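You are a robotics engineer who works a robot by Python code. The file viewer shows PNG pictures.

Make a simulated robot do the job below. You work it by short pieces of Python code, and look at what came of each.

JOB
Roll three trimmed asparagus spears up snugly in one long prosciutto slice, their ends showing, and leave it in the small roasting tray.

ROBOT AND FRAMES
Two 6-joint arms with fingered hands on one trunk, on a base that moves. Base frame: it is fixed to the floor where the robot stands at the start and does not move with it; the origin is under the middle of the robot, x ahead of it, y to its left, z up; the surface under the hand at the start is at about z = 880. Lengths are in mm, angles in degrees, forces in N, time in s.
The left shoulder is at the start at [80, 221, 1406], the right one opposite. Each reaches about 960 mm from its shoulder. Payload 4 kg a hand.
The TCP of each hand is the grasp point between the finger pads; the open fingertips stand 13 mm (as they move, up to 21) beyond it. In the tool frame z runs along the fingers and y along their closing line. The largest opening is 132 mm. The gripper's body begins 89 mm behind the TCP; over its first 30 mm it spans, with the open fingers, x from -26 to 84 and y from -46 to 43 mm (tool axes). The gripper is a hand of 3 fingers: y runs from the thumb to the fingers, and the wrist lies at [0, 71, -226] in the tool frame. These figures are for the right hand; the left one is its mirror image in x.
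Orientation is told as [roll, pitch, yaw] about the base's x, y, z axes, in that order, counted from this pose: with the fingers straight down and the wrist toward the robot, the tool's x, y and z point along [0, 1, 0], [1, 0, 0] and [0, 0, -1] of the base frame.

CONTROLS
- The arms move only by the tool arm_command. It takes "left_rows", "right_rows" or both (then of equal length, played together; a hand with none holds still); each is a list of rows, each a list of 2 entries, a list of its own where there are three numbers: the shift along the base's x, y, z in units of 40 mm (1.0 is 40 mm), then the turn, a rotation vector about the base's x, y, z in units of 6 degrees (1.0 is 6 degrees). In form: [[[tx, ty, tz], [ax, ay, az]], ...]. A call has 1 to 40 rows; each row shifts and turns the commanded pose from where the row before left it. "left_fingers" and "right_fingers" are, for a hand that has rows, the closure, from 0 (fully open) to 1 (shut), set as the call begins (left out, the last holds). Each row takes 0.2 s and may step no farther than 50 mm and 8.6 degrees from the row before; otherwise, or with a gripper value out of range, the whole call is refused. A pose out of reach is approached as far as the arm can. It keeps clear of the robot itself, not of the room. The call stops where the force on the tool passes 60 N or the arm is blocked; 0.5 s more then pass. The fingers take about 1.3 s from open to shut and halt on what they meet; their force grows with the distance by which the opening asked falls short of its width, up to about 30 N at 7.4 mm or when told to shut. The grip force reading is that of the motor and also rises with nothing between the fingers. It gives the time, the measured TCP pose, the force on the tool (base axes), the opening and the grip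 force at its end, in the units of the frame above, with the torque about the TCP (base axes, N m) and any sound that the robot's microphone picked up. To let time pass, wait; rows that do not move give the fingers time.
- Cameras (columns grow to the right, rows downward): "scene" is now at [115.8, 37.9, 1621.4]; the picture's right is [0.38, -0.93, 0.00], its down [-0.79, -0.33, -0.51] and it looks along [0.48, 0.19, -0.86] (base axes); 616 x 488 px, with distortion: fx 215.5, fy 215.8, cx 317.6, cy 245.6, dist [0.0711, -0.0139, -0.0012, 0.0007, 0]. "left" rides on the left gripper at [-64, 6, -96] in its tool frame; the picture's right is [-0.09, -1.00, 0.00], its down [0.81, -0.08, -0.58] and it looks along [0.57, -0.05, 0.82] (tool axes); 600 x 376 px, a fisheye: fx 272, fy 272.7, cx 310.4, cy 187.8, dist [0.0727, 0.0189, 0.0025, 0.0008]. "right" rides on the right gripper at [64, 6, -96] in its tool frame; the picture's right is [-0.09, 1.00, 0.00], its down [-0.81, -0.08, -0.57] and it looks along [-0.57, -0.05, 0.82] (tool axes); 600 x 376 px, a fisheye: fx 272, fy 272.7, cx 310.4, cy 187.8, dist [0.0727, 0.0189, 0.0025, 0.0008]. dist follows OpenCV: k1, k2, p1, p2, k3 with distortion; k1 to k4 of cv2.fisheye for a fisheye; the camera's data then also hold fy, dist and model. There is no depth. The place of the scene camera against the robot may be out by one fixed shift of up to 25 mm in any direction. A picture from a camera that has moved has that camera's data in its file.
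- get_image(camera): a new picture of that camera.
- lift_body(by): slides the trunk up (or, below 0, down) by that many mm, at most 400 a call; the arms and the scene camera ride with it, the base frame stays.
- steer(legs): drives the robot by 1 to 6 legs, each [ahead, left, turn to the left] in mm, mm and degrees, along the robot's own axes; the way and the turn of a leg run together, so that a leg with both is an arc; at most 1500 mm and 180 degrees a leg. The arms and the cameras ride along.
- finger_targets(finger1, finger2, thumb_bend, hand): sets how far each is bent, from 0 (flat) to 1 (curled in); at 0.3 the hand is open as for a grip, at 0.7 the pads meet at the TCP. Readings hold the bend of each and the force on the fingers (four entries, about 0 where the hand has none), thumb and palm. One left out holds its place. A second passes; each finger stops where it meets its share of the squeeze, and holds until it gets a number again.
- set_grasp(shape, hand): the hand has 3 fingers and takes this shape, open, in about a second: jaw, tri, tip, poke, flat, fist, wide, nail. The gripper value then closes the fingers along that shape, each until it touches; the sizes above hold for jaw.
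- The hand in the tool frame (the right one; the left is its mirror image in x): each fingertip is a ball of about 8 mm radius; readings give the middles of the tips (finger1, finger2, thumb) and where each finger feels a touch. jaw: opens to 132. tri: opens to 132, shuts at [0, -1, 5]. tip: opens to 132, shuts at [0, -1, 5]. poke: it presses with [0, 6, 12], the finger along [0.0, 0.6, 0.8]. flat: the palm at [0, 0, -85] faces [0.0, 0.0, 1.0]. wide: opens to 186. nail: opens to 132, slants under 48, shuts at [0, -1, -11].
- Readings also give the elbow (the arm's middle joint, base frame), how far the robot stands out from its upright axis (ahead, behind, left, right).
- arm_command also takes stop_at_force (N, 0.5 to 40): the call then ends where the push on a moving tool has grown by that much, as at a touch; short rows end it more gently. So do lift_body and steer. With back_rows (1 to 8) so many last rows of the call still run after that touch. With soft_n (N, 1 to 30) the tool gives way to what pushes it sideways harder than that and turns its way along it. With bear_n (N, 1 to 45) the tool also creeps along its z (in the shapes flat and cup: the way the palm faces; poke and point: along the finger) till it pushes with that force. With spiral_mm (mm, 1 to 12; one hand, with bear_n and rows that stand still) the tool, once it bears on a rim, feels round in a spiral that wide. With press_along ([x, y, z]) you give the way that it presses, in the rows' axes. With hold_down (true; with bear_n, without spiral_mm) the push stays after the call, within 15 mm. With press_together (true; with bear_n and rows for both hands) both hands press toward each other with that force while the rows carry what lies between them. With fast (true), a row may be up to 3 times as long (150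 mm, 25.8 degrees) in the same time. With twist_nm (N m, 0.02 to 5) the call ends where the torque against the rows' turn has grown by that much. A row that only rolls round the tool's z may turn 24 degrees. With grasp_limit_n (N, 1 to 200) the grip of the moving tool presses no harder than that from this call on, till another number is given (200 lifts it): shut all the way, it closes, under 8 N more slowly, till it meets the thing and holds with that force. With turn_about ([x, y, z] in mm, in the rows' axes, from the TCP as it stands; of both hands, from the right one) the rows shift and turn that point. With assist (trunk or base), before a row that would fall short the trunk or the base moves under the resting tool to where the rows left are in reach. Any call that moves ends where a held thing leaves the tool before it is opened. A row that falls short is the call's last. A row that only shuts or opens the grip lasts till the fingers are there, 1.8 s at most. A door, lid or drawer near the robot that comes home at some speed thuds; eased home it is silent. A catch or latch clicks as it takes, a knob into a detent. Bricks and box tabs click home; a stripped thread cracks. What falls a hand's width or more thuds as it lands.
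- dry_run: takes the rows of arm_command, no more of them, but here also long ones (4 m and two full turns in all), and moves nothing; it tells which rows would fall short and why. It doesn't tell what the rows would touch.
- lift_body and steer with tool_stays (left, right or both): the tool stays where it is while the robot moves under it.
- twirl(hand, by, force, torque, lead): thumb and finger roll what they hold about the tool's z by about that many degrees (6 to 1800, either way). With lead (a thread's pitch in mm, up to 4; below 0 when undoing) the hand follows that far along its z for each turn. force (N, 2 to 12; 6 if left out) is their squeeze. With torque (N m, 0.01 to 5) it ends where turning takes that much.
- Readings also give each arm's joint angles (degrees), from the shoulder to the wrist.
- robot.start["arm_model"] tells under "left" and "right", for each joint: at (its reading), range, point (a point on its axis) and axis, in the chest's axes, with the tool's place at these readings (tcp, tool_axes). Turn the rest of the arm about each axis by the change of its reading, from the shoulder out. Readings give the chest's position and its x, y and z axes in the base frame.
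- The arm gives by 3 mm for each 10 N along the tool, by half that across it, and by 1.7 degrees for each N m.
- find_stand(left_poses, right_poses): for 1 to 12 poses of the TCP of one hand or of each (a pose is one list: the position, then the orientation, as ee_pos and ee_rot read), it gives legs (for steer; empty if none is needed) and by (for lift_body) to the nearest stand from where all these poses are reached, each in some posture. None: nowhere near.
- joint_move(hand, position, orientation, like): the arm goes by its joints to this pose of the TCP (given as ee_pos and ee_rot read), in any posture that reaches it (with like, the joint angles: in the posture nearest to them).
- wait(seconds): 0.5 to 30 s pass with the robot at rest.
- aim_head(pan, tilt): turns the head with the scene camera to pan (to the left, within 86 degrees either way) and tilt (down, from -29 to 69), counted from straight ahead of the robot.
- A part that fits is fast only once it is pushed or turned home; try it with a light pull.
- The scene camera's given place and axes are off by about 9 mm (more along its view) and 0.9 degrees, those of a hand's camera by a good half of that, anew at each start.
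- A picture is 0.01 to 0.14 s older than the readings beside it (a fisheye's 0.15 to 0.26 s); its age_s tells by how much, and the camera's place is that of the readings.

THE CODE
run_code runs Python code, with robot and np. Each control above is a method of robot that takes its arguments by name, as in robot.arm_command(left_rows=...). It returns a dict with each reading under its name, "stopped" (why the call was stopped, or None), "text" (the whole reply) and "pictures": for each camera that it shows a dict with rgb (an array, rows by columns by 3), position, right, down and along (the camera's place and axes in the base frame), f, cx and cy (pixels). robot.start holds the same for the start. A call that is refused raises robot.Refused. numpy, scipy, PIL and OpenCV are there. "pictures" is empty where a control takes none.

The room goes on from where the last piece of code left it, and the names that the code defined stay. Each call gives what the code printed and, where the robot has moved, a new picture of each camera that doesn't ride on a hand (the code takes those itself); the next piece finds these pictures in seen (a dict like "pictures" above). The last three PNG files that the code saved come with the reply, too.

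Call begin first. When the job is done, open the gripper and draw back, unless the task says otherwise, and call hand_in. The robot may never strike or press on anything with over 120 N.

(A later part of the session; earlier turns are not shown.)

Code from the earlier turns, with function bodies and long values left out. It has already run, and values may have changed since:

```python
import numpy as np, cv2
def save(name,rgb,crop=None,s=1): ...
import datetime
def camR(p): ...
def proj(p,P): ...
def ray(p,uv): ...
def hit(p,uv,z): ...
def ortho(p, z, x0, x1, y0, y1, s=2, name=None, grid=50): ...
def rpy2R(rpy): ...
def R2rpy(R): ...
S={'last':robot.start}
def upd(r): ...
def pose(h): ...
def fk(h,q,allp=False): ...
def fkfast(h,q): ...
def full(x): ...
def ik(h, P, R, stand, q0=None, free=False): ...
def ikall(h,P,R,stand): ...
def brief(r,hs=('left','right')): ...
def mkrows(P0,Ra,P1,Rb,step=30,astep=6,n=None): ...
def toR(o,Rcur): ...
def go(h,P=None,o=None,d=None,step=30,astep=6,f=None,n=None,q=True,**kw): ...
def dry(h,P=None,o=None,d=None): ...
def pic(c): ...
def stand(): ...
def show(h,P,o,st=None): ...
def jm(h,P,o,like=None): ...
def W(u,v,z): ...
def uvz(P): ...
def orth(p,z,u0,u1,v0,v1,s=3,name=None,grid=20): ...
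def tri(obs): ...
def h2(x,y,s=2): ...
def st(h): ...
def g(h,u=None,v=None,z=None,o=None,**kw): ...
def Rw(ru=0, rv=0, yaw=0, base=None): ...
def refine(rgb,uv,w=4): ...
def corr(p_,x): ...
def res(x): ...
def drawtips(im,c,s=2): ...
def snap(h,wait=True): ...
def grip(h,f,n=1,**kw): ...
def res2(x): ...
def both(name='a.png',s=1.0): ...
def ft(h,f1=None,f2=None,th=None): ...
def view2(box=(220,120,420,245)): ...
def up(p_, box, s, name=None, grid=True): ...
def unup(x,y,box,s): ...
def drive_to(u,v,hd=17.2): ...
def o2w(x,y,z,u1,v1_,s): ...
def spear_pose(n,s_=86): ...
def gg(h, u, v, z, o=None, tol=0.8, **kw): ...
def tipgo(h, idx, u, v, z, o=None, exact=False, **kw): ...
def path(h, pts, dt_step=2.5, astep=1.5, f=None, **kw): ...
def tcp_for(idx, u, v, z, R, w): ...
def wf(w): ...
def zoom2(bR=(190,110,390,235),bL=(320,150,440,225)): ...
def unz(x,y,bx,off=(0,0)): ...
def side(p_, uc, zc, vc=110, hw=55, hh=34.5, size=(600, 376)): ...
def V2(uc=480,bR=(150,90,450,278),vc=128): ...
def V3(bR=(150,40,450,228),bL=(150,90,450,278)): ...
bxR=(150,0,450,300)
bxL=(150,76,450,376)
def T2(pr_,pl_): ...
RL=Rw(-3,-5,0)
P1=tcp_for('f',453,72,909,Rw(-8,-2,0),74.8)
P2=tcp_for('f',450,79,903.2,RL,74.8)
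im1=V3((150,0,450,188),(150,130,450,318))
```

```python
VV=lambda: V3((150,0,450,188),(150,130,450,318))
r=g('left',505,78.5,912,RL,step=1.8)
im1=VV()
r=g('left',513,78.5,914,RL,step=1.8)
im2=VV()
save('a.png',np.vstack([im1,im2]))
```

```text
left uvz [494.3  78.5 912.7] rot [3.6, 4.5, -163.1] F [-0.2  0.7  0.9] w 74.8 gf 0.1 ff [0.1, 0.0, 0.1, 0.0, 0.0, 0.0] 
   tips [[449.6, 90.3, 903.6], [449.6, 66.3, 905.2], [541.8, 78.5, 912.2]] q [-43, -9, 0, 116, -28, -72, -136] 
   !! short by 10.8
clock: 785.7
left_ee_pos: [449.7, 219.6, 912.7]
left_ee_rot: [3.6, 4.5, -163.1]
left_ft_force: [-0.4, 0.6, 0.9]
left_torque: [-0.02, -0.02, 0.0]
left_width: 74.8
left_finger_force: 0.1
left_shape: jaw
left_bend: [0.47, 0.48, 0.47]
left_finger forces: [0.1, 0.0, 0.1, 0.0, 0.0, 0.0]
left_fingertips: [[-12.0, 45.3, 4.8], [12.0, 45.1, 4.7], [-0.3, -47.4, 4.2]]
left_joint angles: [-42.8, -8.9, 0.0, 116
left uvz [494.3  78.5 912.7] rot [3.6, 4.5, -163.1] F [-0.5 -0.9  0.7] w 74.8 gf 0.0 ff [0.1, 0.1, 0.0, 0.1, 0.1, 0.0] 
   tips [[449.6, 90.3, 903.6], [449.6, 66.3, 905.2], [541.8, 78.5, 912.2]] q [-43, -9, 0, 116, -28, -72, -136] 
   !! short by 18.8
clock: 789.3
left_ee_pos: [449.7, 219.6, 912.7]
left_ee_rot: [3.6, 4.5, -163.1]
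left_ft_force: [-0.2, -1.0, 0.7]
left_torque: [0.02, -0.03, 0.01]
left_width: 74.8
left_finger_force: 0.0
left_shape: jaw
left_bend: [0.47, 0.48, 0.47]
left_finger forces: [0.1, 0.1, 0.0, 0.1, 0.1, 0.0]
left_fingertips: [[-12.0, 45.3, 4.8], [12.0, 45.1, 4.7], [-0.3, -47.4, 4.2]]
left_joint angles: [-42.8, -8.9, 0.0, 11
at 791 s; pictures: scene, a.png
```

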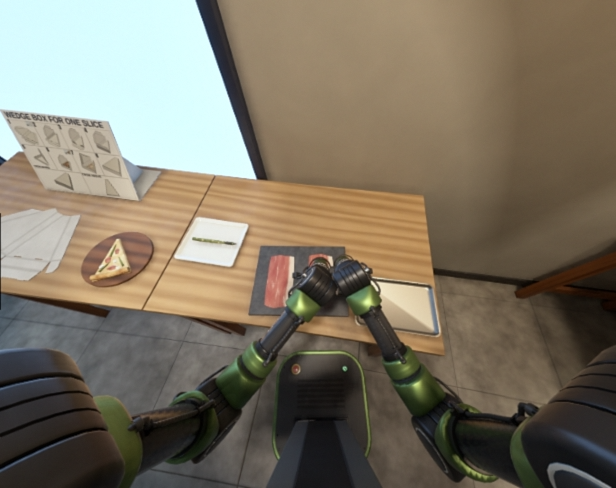

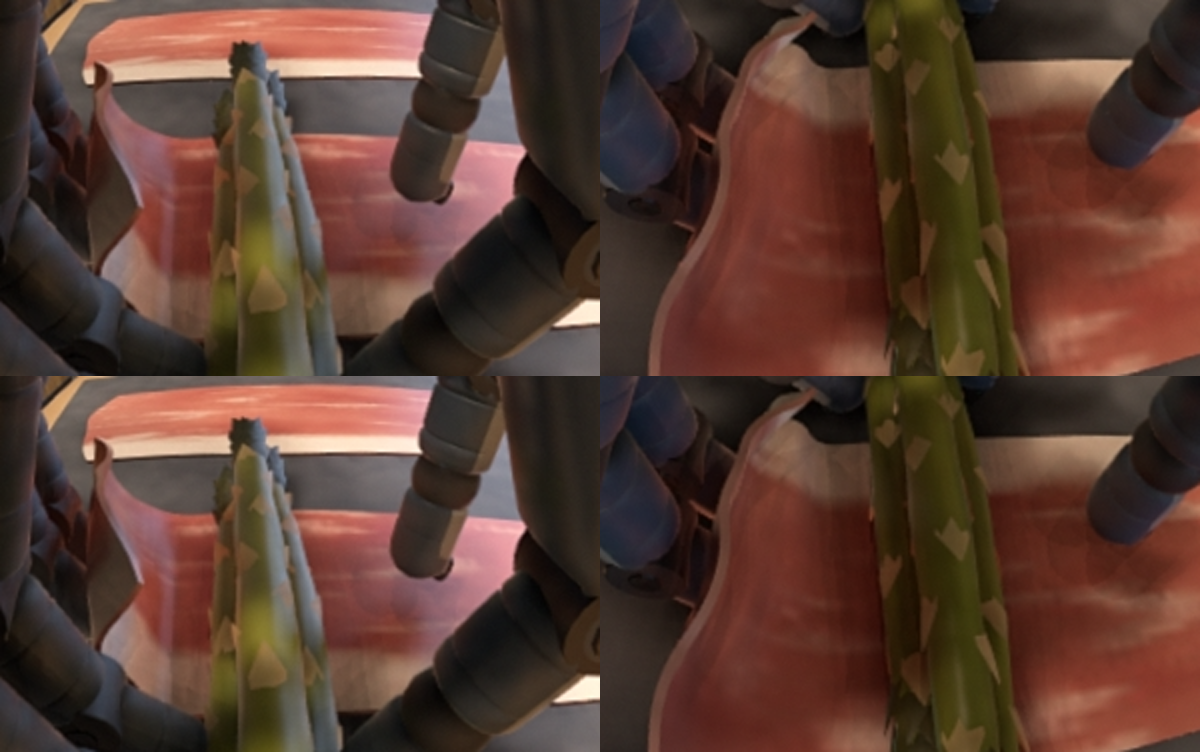

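```python
print(r['text'][-900:])
for ru_,v_ in ((-3,78.5),(-7,80),(-8,80)):
    print('--',ru_); dry('left',W(505,v_,912.5),Rw(ru_,-5,0))
```

```text
3.7, 354.4, 1068.1]
right_ee_pos: [471.1, 154.8, 907.7]
right_ee_rot: [-0.1, 0.0, -161.8]
right_ft_force: [0.2, -0.3, -0.8]
right_torque: [-0.01, 0.01, 0.0]
right_width: 27.0
right_finger_force: 2.5
right_shape: jaw
right_bend: [0.62, 0.62, 0.62]
right_finger forces: [1.4, 0.8, 0.0, 0.0, 2.0, 0.0]
right_fingertips: [[12.8, 20.3, 4.9], [-12.2, 21.5, 5.2], [-0.3, -21.3, 4.1]]
right_touch: [[11.6, 14.5, 5.2], [-11.1, 13.8, 5.3], [-0.3, -13.9, 3.0]]
right_joint angles: [-29.6, -13.5, 0.0, 120.3, -19.0, -71.3, -151.0]
right_elbow: [170.6, -116.3, 1072.9]
left joints allow a turn about the tool's z of: [30.0, 0.0]
trunk travel left (down, up): [-697.0, 143.0]
robot x, y, heading: [63.8, 106.3, 17.4]
stands out: [474.0, 290.0, 322.0, 319.0]
chest position: [63.9, 111.0, 1444.8]
chest axes: [[0.9551, 0.2964, -0.0011], [-0.2964, 0.9551, 0.0002], [0.0011, 0.0001, 1.0]]
head pan, tilt: [-0.1, 60.0]
-- -3
left hand would fall short: row 1 (row 1: the arm would meet the other arm; short by 11.0 mm and 1.0 degrees; the last pose is in reach with the trunk moved by -50.0 mm; with assist the robot looks for a place from which the rows are in reach)
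left fingertips at the last pose, as now bent (base frame): [[414.0, 221.0, 903.0], [421.0, 198.0, 904.0], [505.0, 236.0, 913.0]]
-- -7
every row is in reach
left fingertips at the last pose, as now bent (base frame): [[414.0, 222.0, 902.0], [421.0, 199.0, 905.0], [505.0, 237.0, 913.0]]
-- -8
every row is in reach
left fingertips at the last pose, as now bent (base frame): [[414.0, 222.0, 902.0], [421.0, 199.0, 906.0], [505.0, 237.0, 913.0]]
at 793 s; pictures: scene
```

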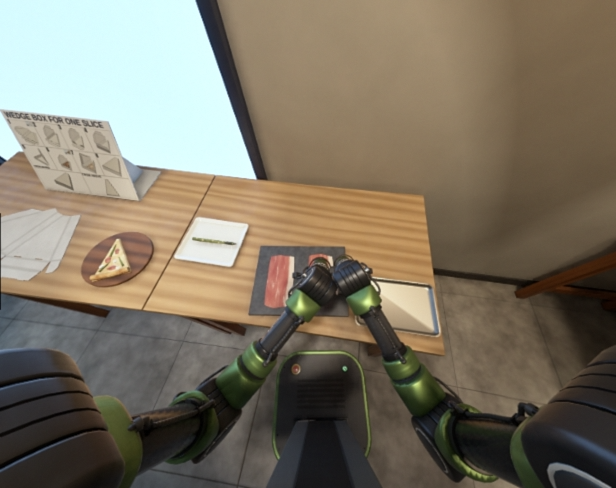

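```python
RL=Rw(-7,-5,0)
r=path('left',[(495,80,912.7,RL),(505,80,912.5,RL)],dt_step=1.8,astep=1.3)
im1=VV()
save('a.png',im1)
```

```text
left uvz [505.   79.6 912.4] rot [7.1, 5.2, -163.0] F [ 0.   0.7 -1.1] w 74.8 gf 0.0 ff [0.1, 0.0, 0.0, 0.0, 0.0, 0.0] 
   tips [[460.4, 91.0, 902.1], [460.3, 67.2, 905.1], [552.5, 79.4, 912.5]] q [-40, -10, 0, 116, -24, -68, -137]
at 799 s; pictures: scene, a.png
```

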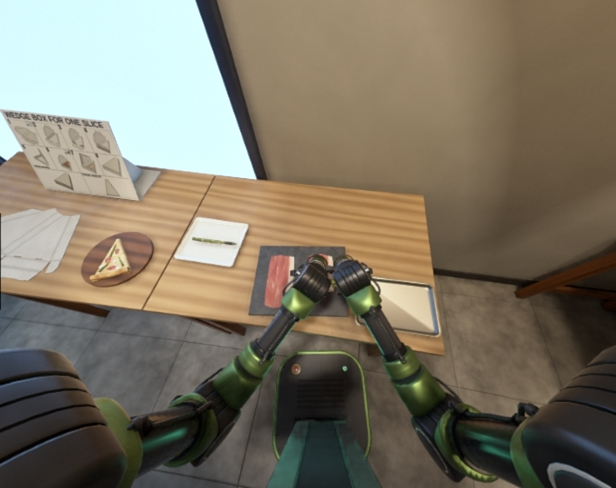

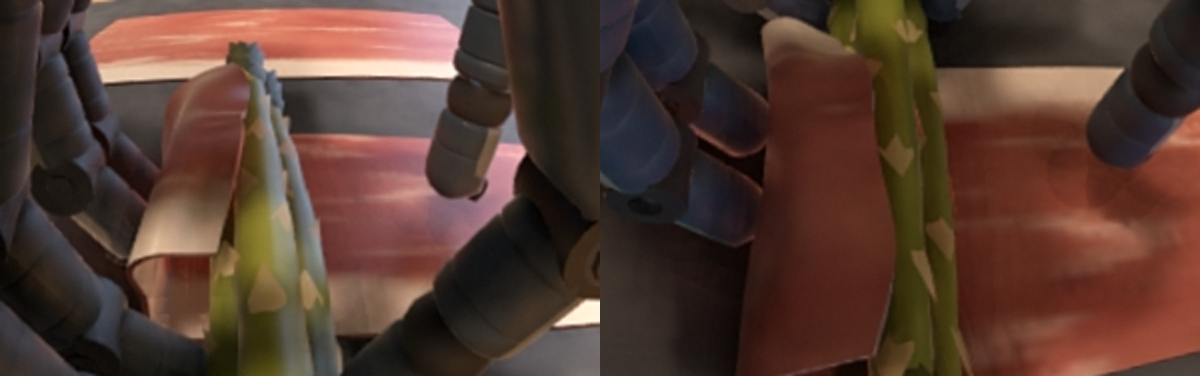

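```python
r=g('left',492,80,912.7,RL,step=2.5)
im1=VV()
a=orth(S['R'],899.3,440,540,-30,190,4); b=orth(S['L'],899.3,440,540,-30,190,4)
save('a.png',im1); save('b.png',np.vstack([a,b]))
```

```text
left uvz [492.8  80.3 912.6] rot [7.0, 4.7, -163.0] F [-0.4 -0.4  0.2] w 74.8 gf 0.1 ff [0.1, 0.1, 0.0, 0.1, 0.0, 0.1] 
   tips [[448.2, 91.6, 902.7], [448.1, 67.8, 905.7], [540.4, 80.1, 912.3]] q [-41, -11, 0, 118, -25, -68, -136]
at 803 s; pictures: scene, a.png, b.png
```

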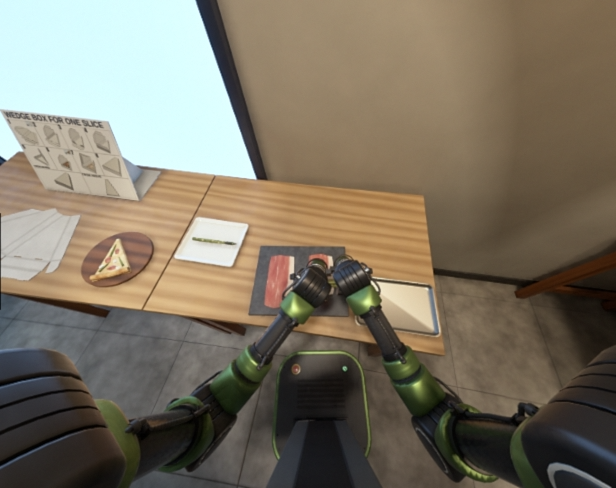

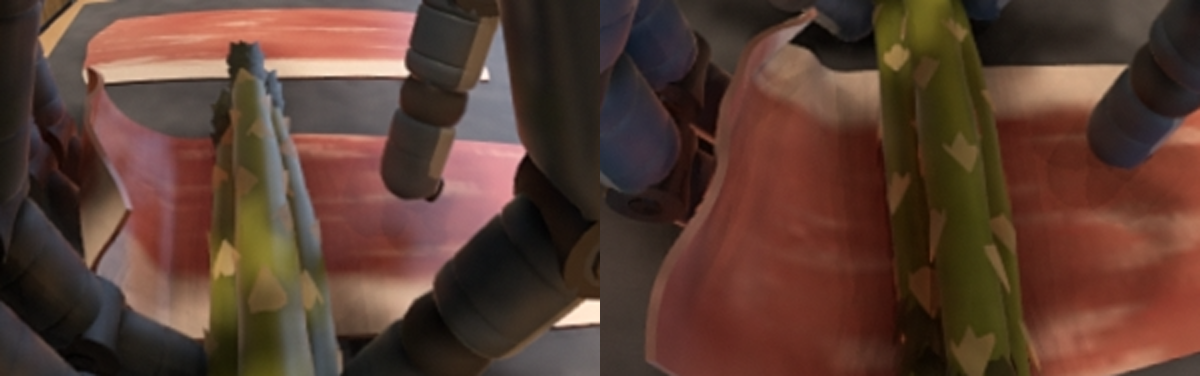

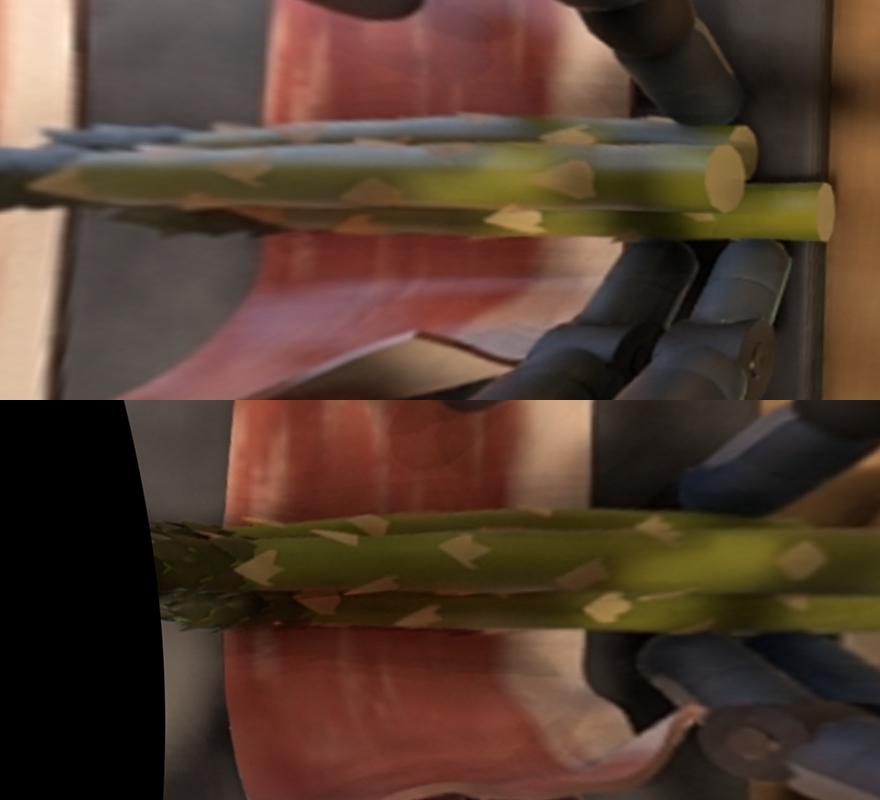

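```python
Pe=tcp_for('f',473,80,910.5,RL,74.8); print(Pe)
dry('left',W(*Pe),RL)
r=g('left',*Pe,RL,n=1)
im1=VV(); st('left'); st('right')
save('a.png',im1)
save('b.png',np.hstack([S['R']['rgb'][::-1,::-1],S['L']['rgb'][::-1,::-1]]))
```

```text
[517.99394775  80.60934672 919.41814794]
every row is in reach
left fingertips at the last pose, as now bent (base frame): [[426.0, 226.0, 909.0], [432.0, 203.0, 912.0], [516.0, 241.0, 920.0]]
left uvz [517.8  79.2 919.7] rot [7.1, 5.2, -163.0] F [-0.1 -0.1  0.2] w 74.8 gf 0.1 ff [0.0, 0.1, 0.0, 0.0, 0.0, 0.0] 
   tips [[473.2, 90.5, 909.4], [473.1, 66.7, 912.4], [565.4, 79.0, 919.8]] q [-38, -8, 0, 116, -23, -68, -139] 
left uvz [517.7  79.2 919.9] rot [7.1, 5.2, -162.9] F [-0.1  0.6 -0.5] w 74.8 gf 0.1 ff [0.1, 0.0, 0.0, 0.1, 0.0, 0.0] 
   tips [[473.1, 90.4, 909.6], [473.1, 66.6, 912.6], [565.3, 79.1, 920.0]] q [-38, -8, 0, 116, -23, -68, -139] 
right uvz [495.8  10.3 907.7] rot [-0.1, 0.0, -161.8] F [ 0.  -0.3 -0.6] w 26.7 gf 2.9 ff [1.5, 1.0, 0.0, 0.0, 2.5, 0.0] 
   tips [[475.7, -2.9, 902.8], [476.0, 22.3, 902.7], [517.1, 11.1, 903.6]] q [-30, -14, 0, 120, -19, -71, -151]
at 808 s; pictures: scene, a.png, b.png
```

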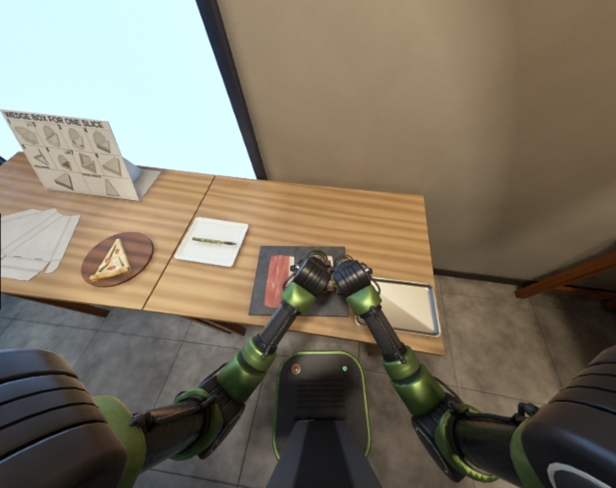

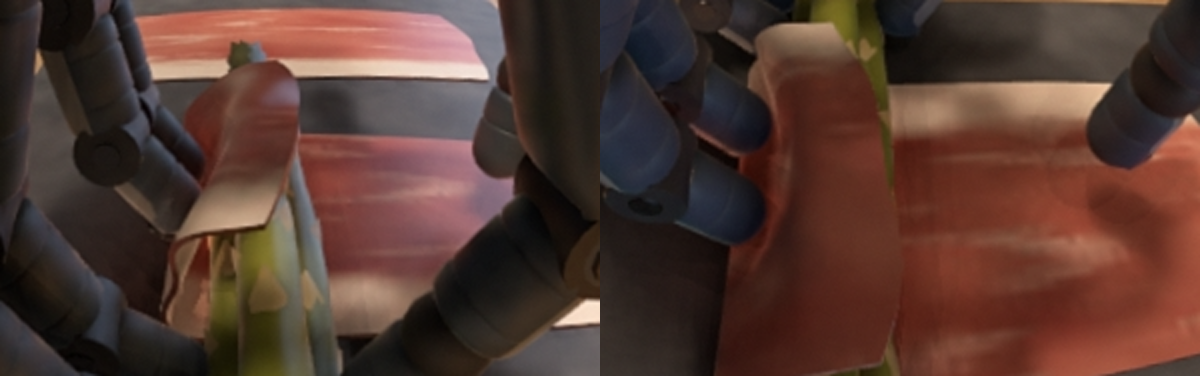

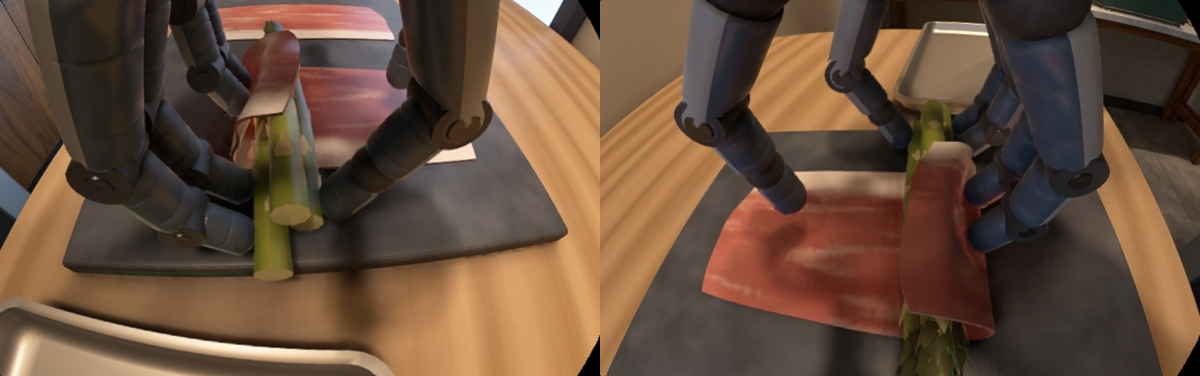

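```python
def fp(u,z,v=79,R=None,w=74.8):
    R=RL if R is None else R
    return (*tcp_for('f',u,v,z,R,w),R)
r=path('left',[fp(476.3,913.8),fp(480.6,921)],dt_step=1.3)
im1=VV(); st('left'); st('right')
save('a.png',im1)
save('b.png',np.hstack([S['R']['rgb'][::-1,::-1],S['L']['rgb'][::-1,::-1]]))
```

```text
left uvz [525.8  82.5 929.4] rot [7.1, 5.2, -162.9] F [-0.1  0.4 -0.3] w 74.8 gf 0.1 ff [0.0, 0.0, 0.0, 0.1, 0.0, 0.1] 
   tips [[481.2, 93.7, 919.1], [481.2, 69.9, 922.1], [573.4, 82.3, 929.5]] q [-37, -7, 0, 116, -22, -69, -140] 
left uvz [525.7  82.2 929.8] rot [7.1, 5.2, -162.9] F [ 0.  -0.2 -1.3] w 74.8 gf 0.1 ff [0.0, 0.0, 0.1, 0.0, 0.0, 0.0] 
   tips [[481.1, 93.4, 919.5], [481.1, 69.6, 922.5], [573.3, 82.1, 929.9]] q [-37, -7, 0, 116, -22, -69, -140] 
right uvz [495.7  10.3 907.7] rot [-0.1, 0.0, -161.8] F [0.  0.1 0.1] w 26.7 gf 2.8 ff [1.3, 1.1, 0.1, 0.0, 2.4, 0.0] 
   tips [[475.7, -2.9, 902.8], [475.9, 22.3, 902.7], [517.0, 11.1, 903.6]] q [-30, -14, 0, 120, -19, -71, -151]
at 814 s; pictures: scene, a.png, b.png
```

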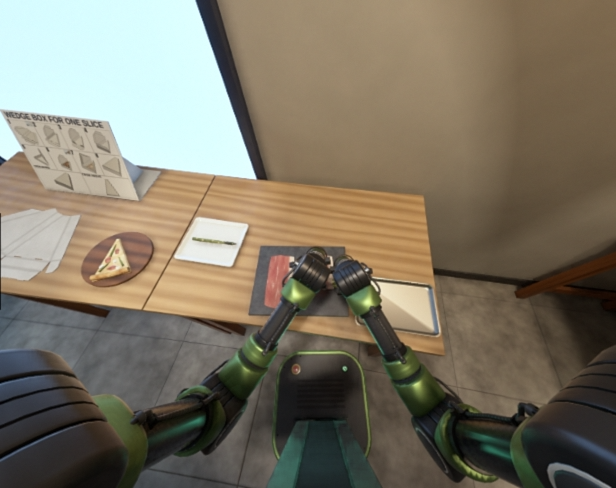

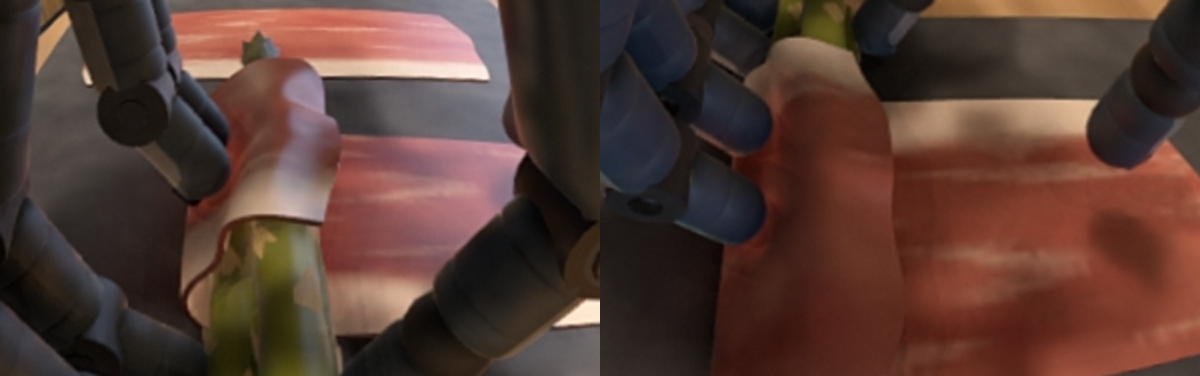

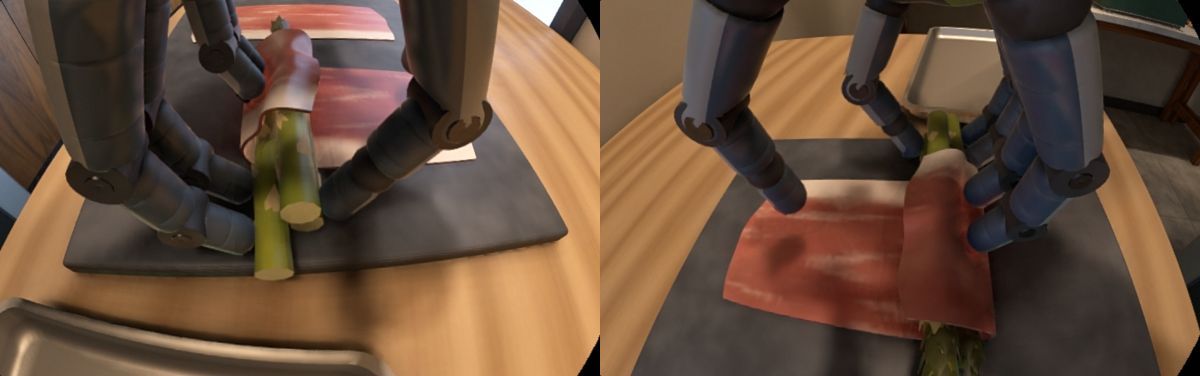

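```python
save('a.png',S['R']['rgb'][::-1,::-1],(150,0,450,300),3)
save('b.png',S['L']['rgb'][::-1,::-1],(150,76,450,376),3)
```

```text
at 814 s; pictures: a.png, b.png
```

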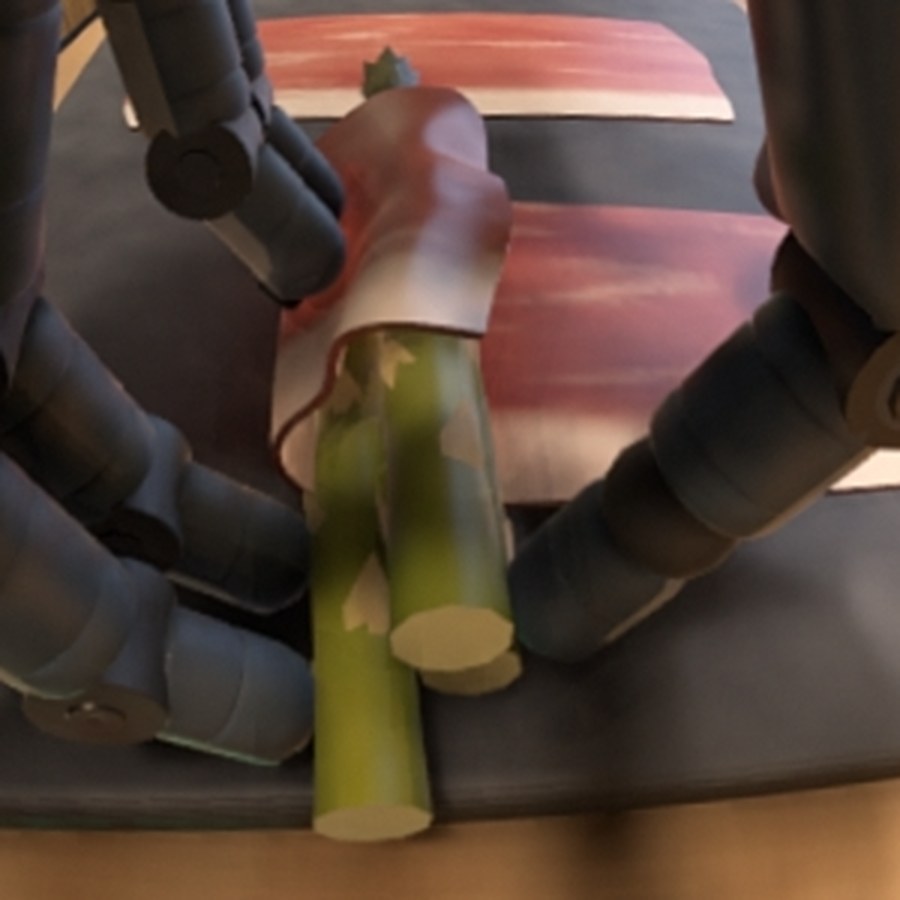

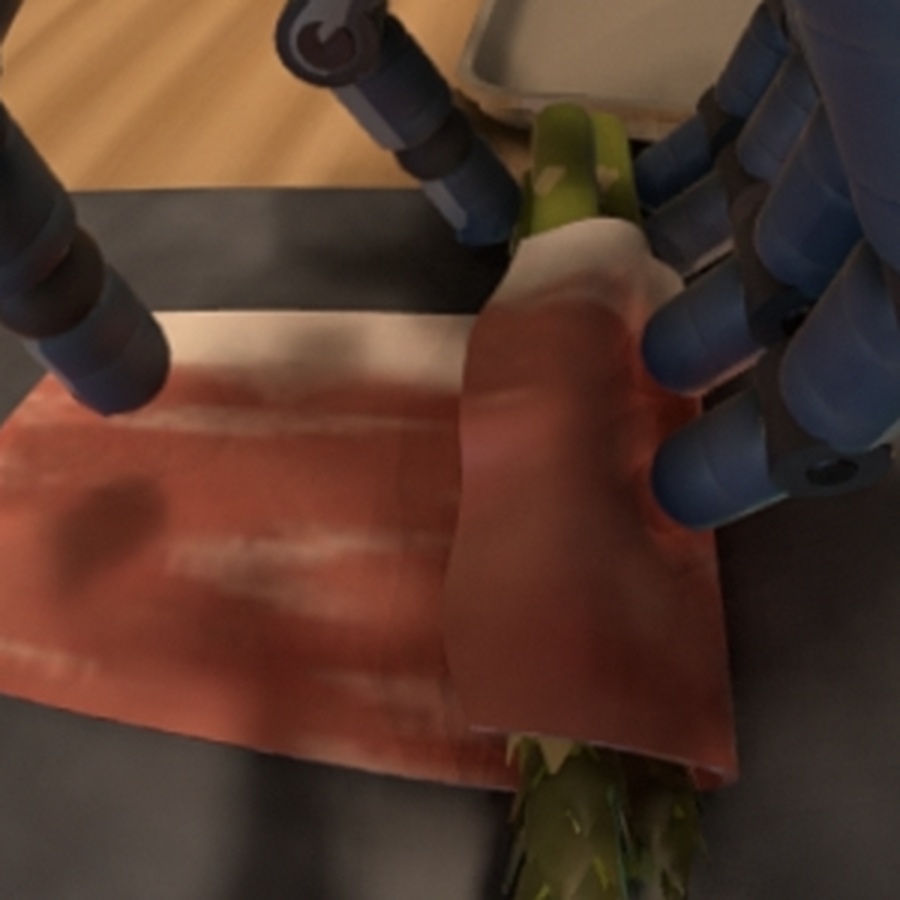

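```python
print('right corner',T2((484,335),(521,242)))
print('left corner',T2((487,150),(470,729)))
print('left corner',T2((487,135),(470,729)))
print('edge mid',T2((510,205),(461,440)))
print('edge mid2',T2((510,230),(463,380)))
print('T butt centre',T2((451,637),(565,125)))
def HZ(p_,xy,bx,zz,s_=3):
    q_=np.array(hit(p_,unup(*xy,bx,s_),zz)).reshape(-1)[:3]; return np.round(uvz(q_),1)
for zz in (915,920,925): print(zz,HZ(S['L'],(461,440),bxL,zz),HZ(S['L'],(446,620),bxL,zz),HZ(S['L'],(470,729),bxL,zz))
print(HZ(S['R'],(451,637),bxR,912),HZ(S['R'],(472,670),bxR,898),HZ(S['R'],(372,820),bxR,898),HZ(S['R'],(388,60),bxR,913))
print(HZ(S['L'],(735,780),bxL,899),HZ(S['R'],(274,450),bxR,900))
```

```text
right corner (array([507.9,  46.3, 921.7]), [0.6, 0.5])
left corner (array([517.2, 128.7, 909.8]), [5.0, 8.6])
left corner (array([517.1, 129.6, 913.1]), [5.1, 9.0])
edge mid (array([517.8,  88.1, 918.7]), [1.4, 1.6])
edge mid2 (array([517. ,  77.6, 919.9]), [0.5, 0.6])
T butt centre (array([ 4.978e+02, -6.000e-01,  9.167e+02]), [0.2, 0.1])
915 [517.3  85.6 915. ] [517.7 115.8 915. ] [513.6 130.7 915. ]
920 [517.   89.2 920. ] [517.3 117.9 920. ] [513.4 132.1 920. ]
925 [516.6  92.7 925. ] [516.9 120.  925. ] [513.2 133.5 925. ]
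[498.3   2.1 912. ] [502.    4.6 898. ] [487.  -15.6 898. ] [500.8 179.3 913. ]
[476.1 133.3 899. ] [474.1  46.4 900. ]
at 814 s; pictures: none, as the robot has not moved
```

```python
print(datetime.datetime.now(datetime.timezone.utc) if hasattr(datetime,'timezone') else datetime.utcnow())
r=path('left',[fp(476,914.5),fp(470,910)],dt_step=1.5)
im1=VV()
r=path('left',[fp(460,906.5),fp(447,904.3)],dt_step=2)
im2=VV(); st('right')
save('a.png',np.vstack([im1,im2]))
```

```text
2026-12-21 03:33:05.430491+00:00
left uvz [514.1  78.6 918.8] rot [7.0, 4.7, -163.3] F [0.5 0.3 0. ] w 74.8 gf 0.1 ff [0.0, 0.0, 0.1, 0.1, 0.0, 0.0] 
   tips [[469.5, 90.2, 908.9], [469.3, 66.4, 911.9], [561.6, 78.2, 918.5]] q [-39, -8, 0, 116, -23, -68, -139] 
left uvz [493.7  80.7 912.9] rot [7.0, 5.1, -162.9] F [-0.4  0.4  0.5] w 74.7 gf 0.1 ff [0.5, 0.0, 0.1, 0.0, 0.0, 0.1] 
   tips [[449.1, 91.9, 902.7], [449.0, 68.1, 905.7], [541.2, 80.6, 912.9]] q [-41, -11, 0, 117, -25, -68, -135] 
right uvz [495.8  10.4 907.7] rot [-0.1, 0.0, -161.8] F [-0.6  0.2 -0.2] w 26.8 gf 3.3 ff [1.2, 1.2, 0.0, 0.1, 2.4, 0.0] 
   tips [[475.8, -2.8, 902.8], [476.0, 22.4, 902.7], [517.1, 11.1, 903.6]] q [-30, -14, 0, 120, -19, -71, -151]
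at 825 s; pictures: scene, a.png
```

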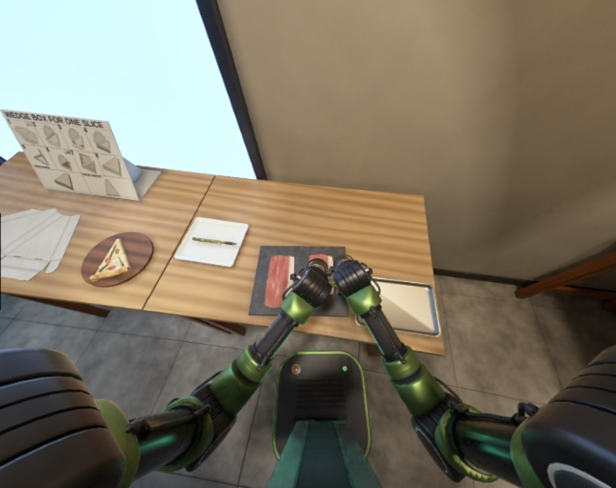

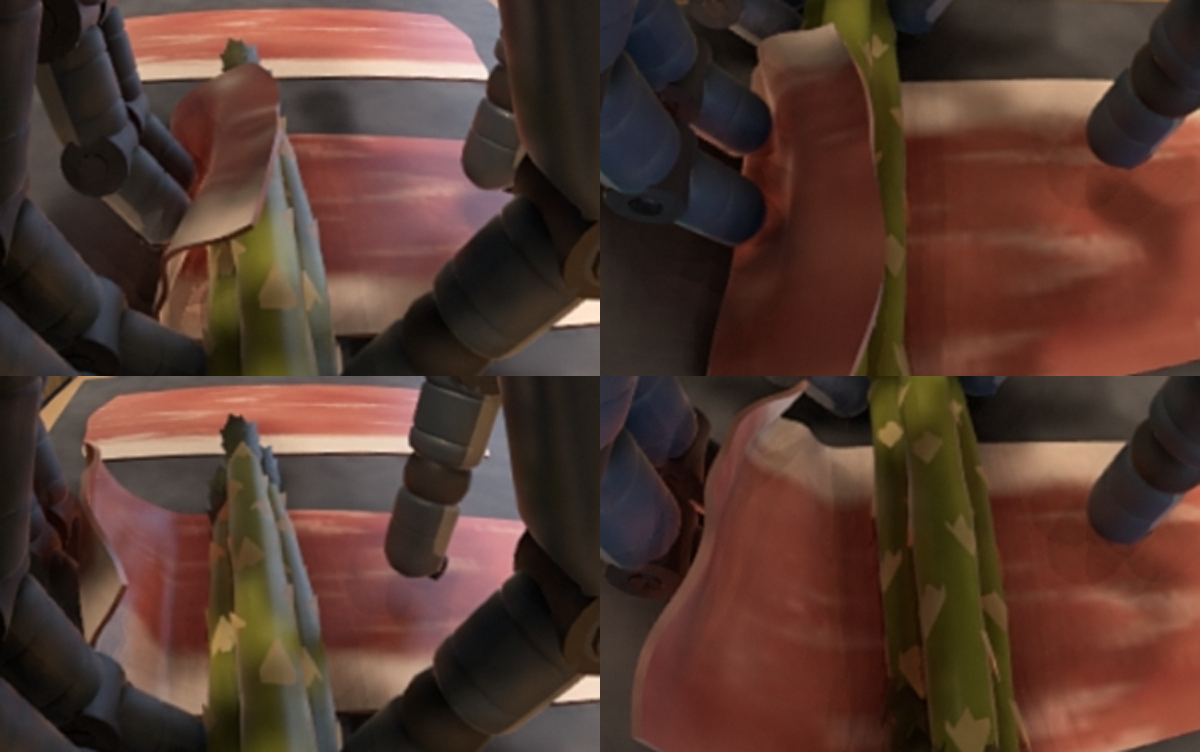

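```python
r=grip('right',0.9,n=4,grasp_limit_n=5)
r=g('right',505,10.3,908.2,Rw(0,0,-0.5),step=1.0,astep=0.3)
im1=VV()
a=orth(S['R'],899.3,440,540,-30,190,4); b=orth(S['L'],899.3,440,540,-30,190,4)
save('a.png',im1); save('b.png',np.vstack([a,b]))
```

```text
right uvz [505.1  10.8 908.4] rot [0.4, 0.1, -163.7] F [ 0.4 -0.7  0.3] w 25.5 gf 4.8 ff [2.1, 2.1, 0.1, 0.1, 4.1, 0.0] 
   tips [[485.0, -1.0, 903.1], [485.8, 23.4, 903.3], [526.4, 10.8, 904.3]] q [-30, -12, 0, 119, -20, -72, -150]
at 838 s; pictures: scene, a.png, b.png
```

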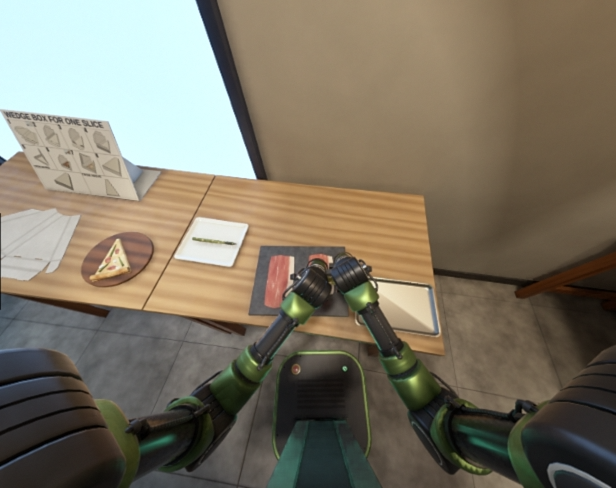

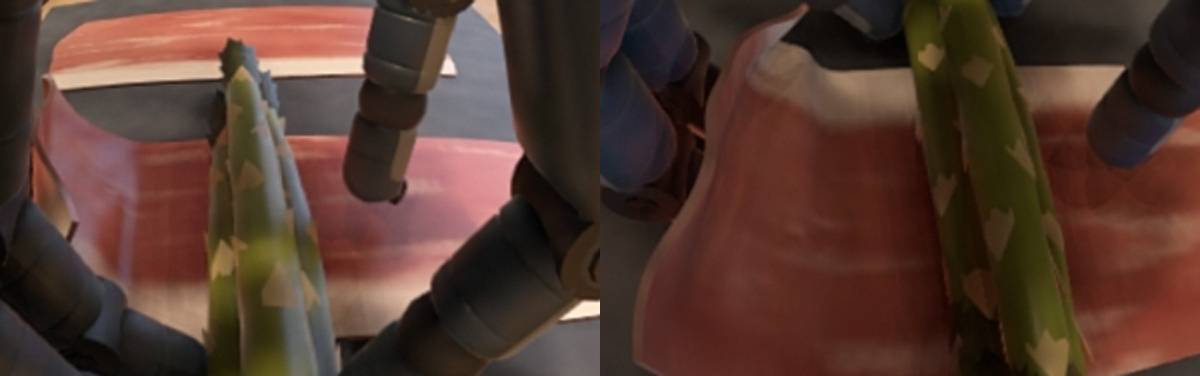

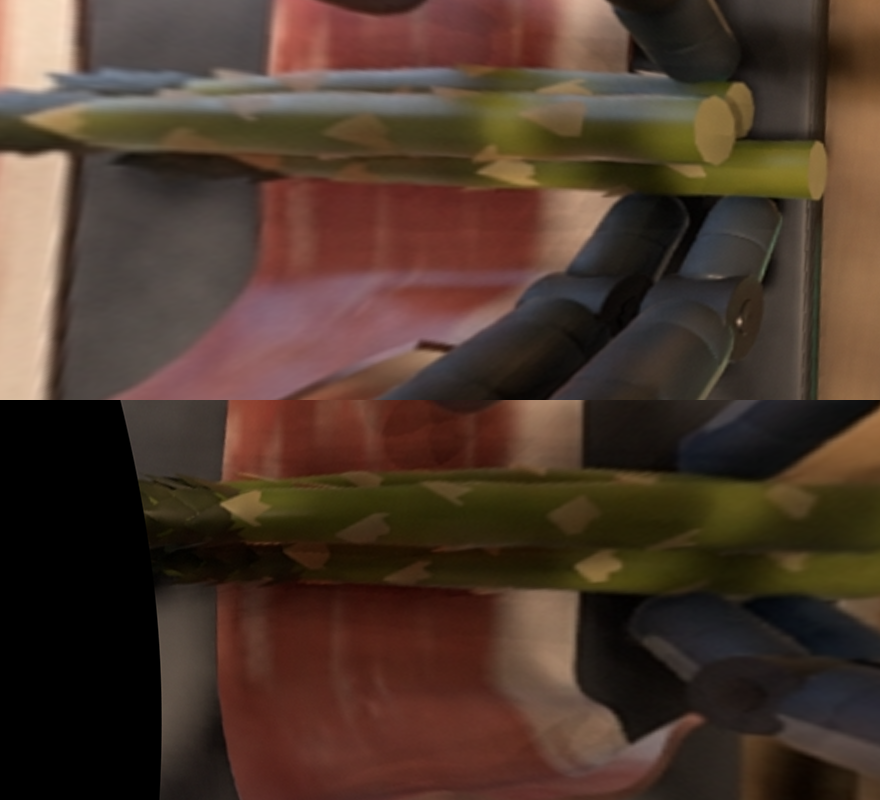

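```python
bxR=(100,0,400,300); bxL=(230,76,530,376)
save('a.png',S['R']['rgb'][::-1,::-1],bxR,3)
save('b.png',S['L']['rgb'][::-1,::-1],bxL,3)
st('left')
```

```text
left uvz [493.6  80.7 912.8] rot [7.1, 5.1, -162.9] F [ 0.1 -1.   0.8] w 74.2 gf 0.2 ff [0.1, 0.0, 0.0, 0.0, 0.0, 0.0] 
   tips [[448.8, 92.9, 901.7], [449.0, 68.2, 905.6], [541.2, 80.6, 912.8]] q [-41, -11, 0, 117, -25, -68, -135]
at 838 s; pictures: a.png, b.png
```

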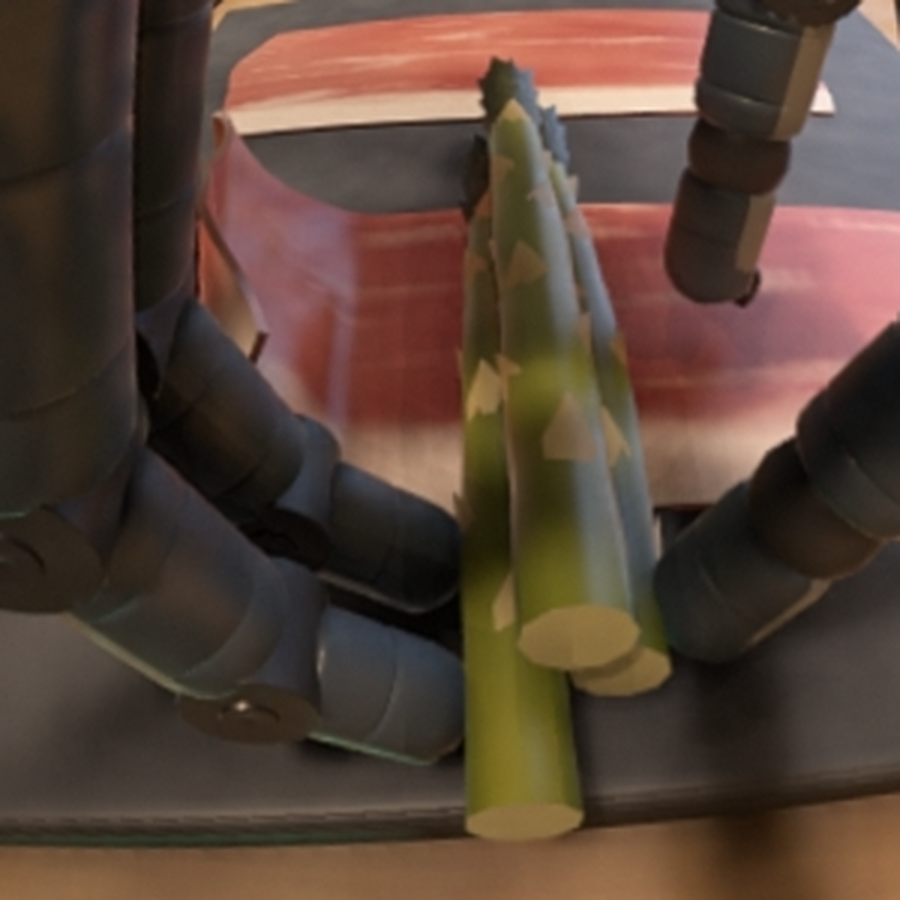

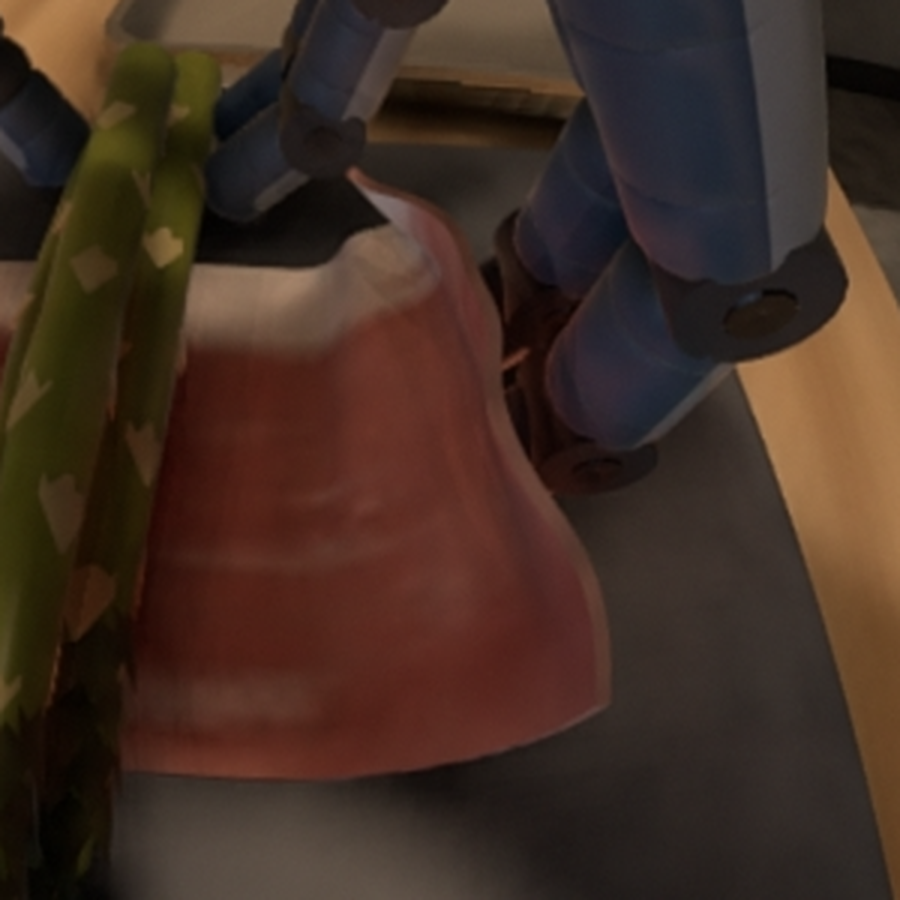

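```python
print('right corner',T2((267,333),(353,170)))
print('left corner',T2((222,115),(608,705)))
print('edge',T2((203,207),(500,375)))
def rot_f(u,z,v,rv,w,ru=-7):
    R=Rw(ru,rv,0); return (*tcp_for('f',u,v,z,R,w),R)
for a_ in [(449,906,82,-20,20),(449,906,82,-20,1),(470,925,82,-10,1),(490,940,82,0,1),(507,930,82,0,1),(507,930,82,20,1),(507,930,82,20,40)]:
    q_=rot_f(*a_); print(a_,np.round(q_[:3],1)); dry('left',W(*q_[:3]),q_[3])
```

```text
right corner (array([465.2,  51.7, 925.3]), [2.0, 1.9])
left corner (array([443.1, 134.3, 924.7]), [0.2, 0.5])
edge (array([448. ,  92.6, 924.8]), [0.3, 0.5])
(449, 906, 82, -20, 20) [464.4  82.6 916.9]
every row is in reach
left fingertips at the last pose, as now bent (base frame): [[377.0, 213.0, 895.0], [384.0, 190.0, 898.0], [464.0, 227.0, 929.0]]
(449, 906, 82, -20, 1) [455.5  82.6 913.6]
every row is in reach
left fingertips at the last pose, as now bent (base frame): [[369.0, 210.0, 892.0], [376.0, 187.0, 895.0], [455.0, 224.0, 926.0]]
(470, 925, 82, -10, 1) [477.7  82.6 931.4]
every row is in reach
left fingertips at the last pose, as now bent (base frame): [[387.0, 216.0, 917.0], [394.0, 193.0, 920.0], [478.0, 231.0, 935.0]]
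(490, 940, 82, 0, 1) [498.7  82.6 945. ]
every row is in reach
left fingertips at the last pose, as now bent (base frame): [[405.0, 221.0, 938.0], [413.0, 199.0, 941.0], [498.0, 237.0, 941.0]]
(507, 930, 82, 0, 1) [515.7  82.6 935. ]
every row is in reach
left fingertips at the last pose, as now bent (base frame): [[422.0, 226.0, 928.0], [430.0, 204.0, 931.0], [514.0, 242.0, 931.0]]
(507, 930, 82, 20, 1) [516.9  82.6 931.7]
every row is in reach
left fingertips at the last pose, as now bent (base frame): [[423.0, 227.0, 941.0], [432.0, 205.0, 944.0], [511.0, 241.0, 912.0]]
(507, 930, 82, 20, 40) [535.2  82.6 925. ]
every row is in reach
left fingertips at the last pose, as now bent (base frame): [[441.0, 232.0, 935.0], [450.0, 210.0, 937.0], [529.0, 247.0, 905.0]]
at 841 s; pictures: scene
```

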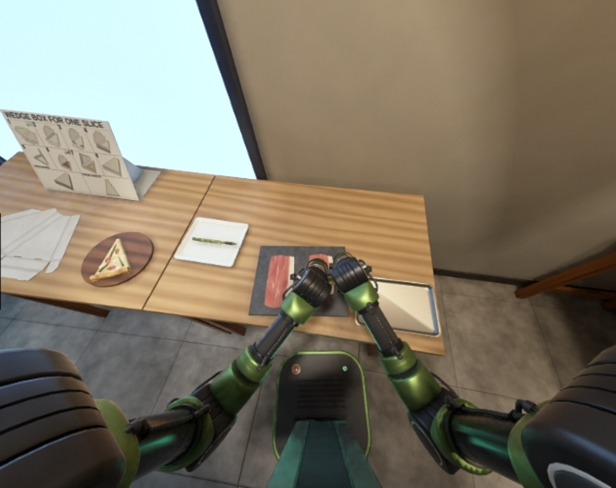

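```python
def close_about(h,idx,u,v,z,R,w0,w1,dw=8,**kw):
    # change the opening in small steps while the fingers ('f') or the thumb (2) stay put
    n_=max(1,int(np.ceil(abs(w1-w0)/dw))); ws=np.linspace(w0,w1,n_+1)
    if w1<w0:
        g(h,*tcp_for(idx,u,v,z,R,ws[1]),R,quiet=True,n=2)
        for i_ in range(1,n_+1):
            nx=ws[min(i_+1,n_)]
            g(h,*tcp_for(idx,u,v,z,R,nx),R,quiet=True,n=2,f=wf(ws[i_]),**kw)
    else:
        for i_ in range(1,n_+1):
            g(h,*tcp_for(idx,u,v,z,R,ws[i_]),R,quiet=True,n=2,f=wf(ws[i_]),**kw)
    st(h)
r=path('left',[rot_f(449,905.5,81,-10,74.5),rot_f(448.7,906.5,82,-17,74.5),rot_f(448.5,908,82,-25,74.5)],dt_step=3,astep=2)
im1=VV()
RP2=Rw(-7,-25,0)
close_about('left','f',448.5,82,908,RP2,74.5,18)
im2=VV()
save('a.png',np.vstack([im1,im2]))
```

```text
left uvz [488.   83.6 932.7] rot [6.9, 24.8, -163.0] F [-0.9  0.1 -0.3] w 74.2 gf 0.0 ff [0.0, 0.0, 0.0, 0.1, 0.0, 0.0] 
   tips [[449.5, 95.8, 907.2], [448.4, 71.1, 910.9], [532.8, 83.4, 948.8]] q [-52, -20, 0, 120, -51, -57, -116] 
left uvz [462.   83.4 918.8] rot [6.9, 24.9, -163.2] F [ 0.2 -0.1  0.3] w 17.9 gf 0.0 ff [0.1, 0.1, 0.0, 0.0, 0.1, 0.0] 
   tips [[448.5, 93.7, 905.4], [447.3, 70.6, 908.0], [479.9, 82.2, 922.9]] q [-57, -22, 0, 120, -55, -59, -110]
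at 859 s; pictures: scene, a.png
```

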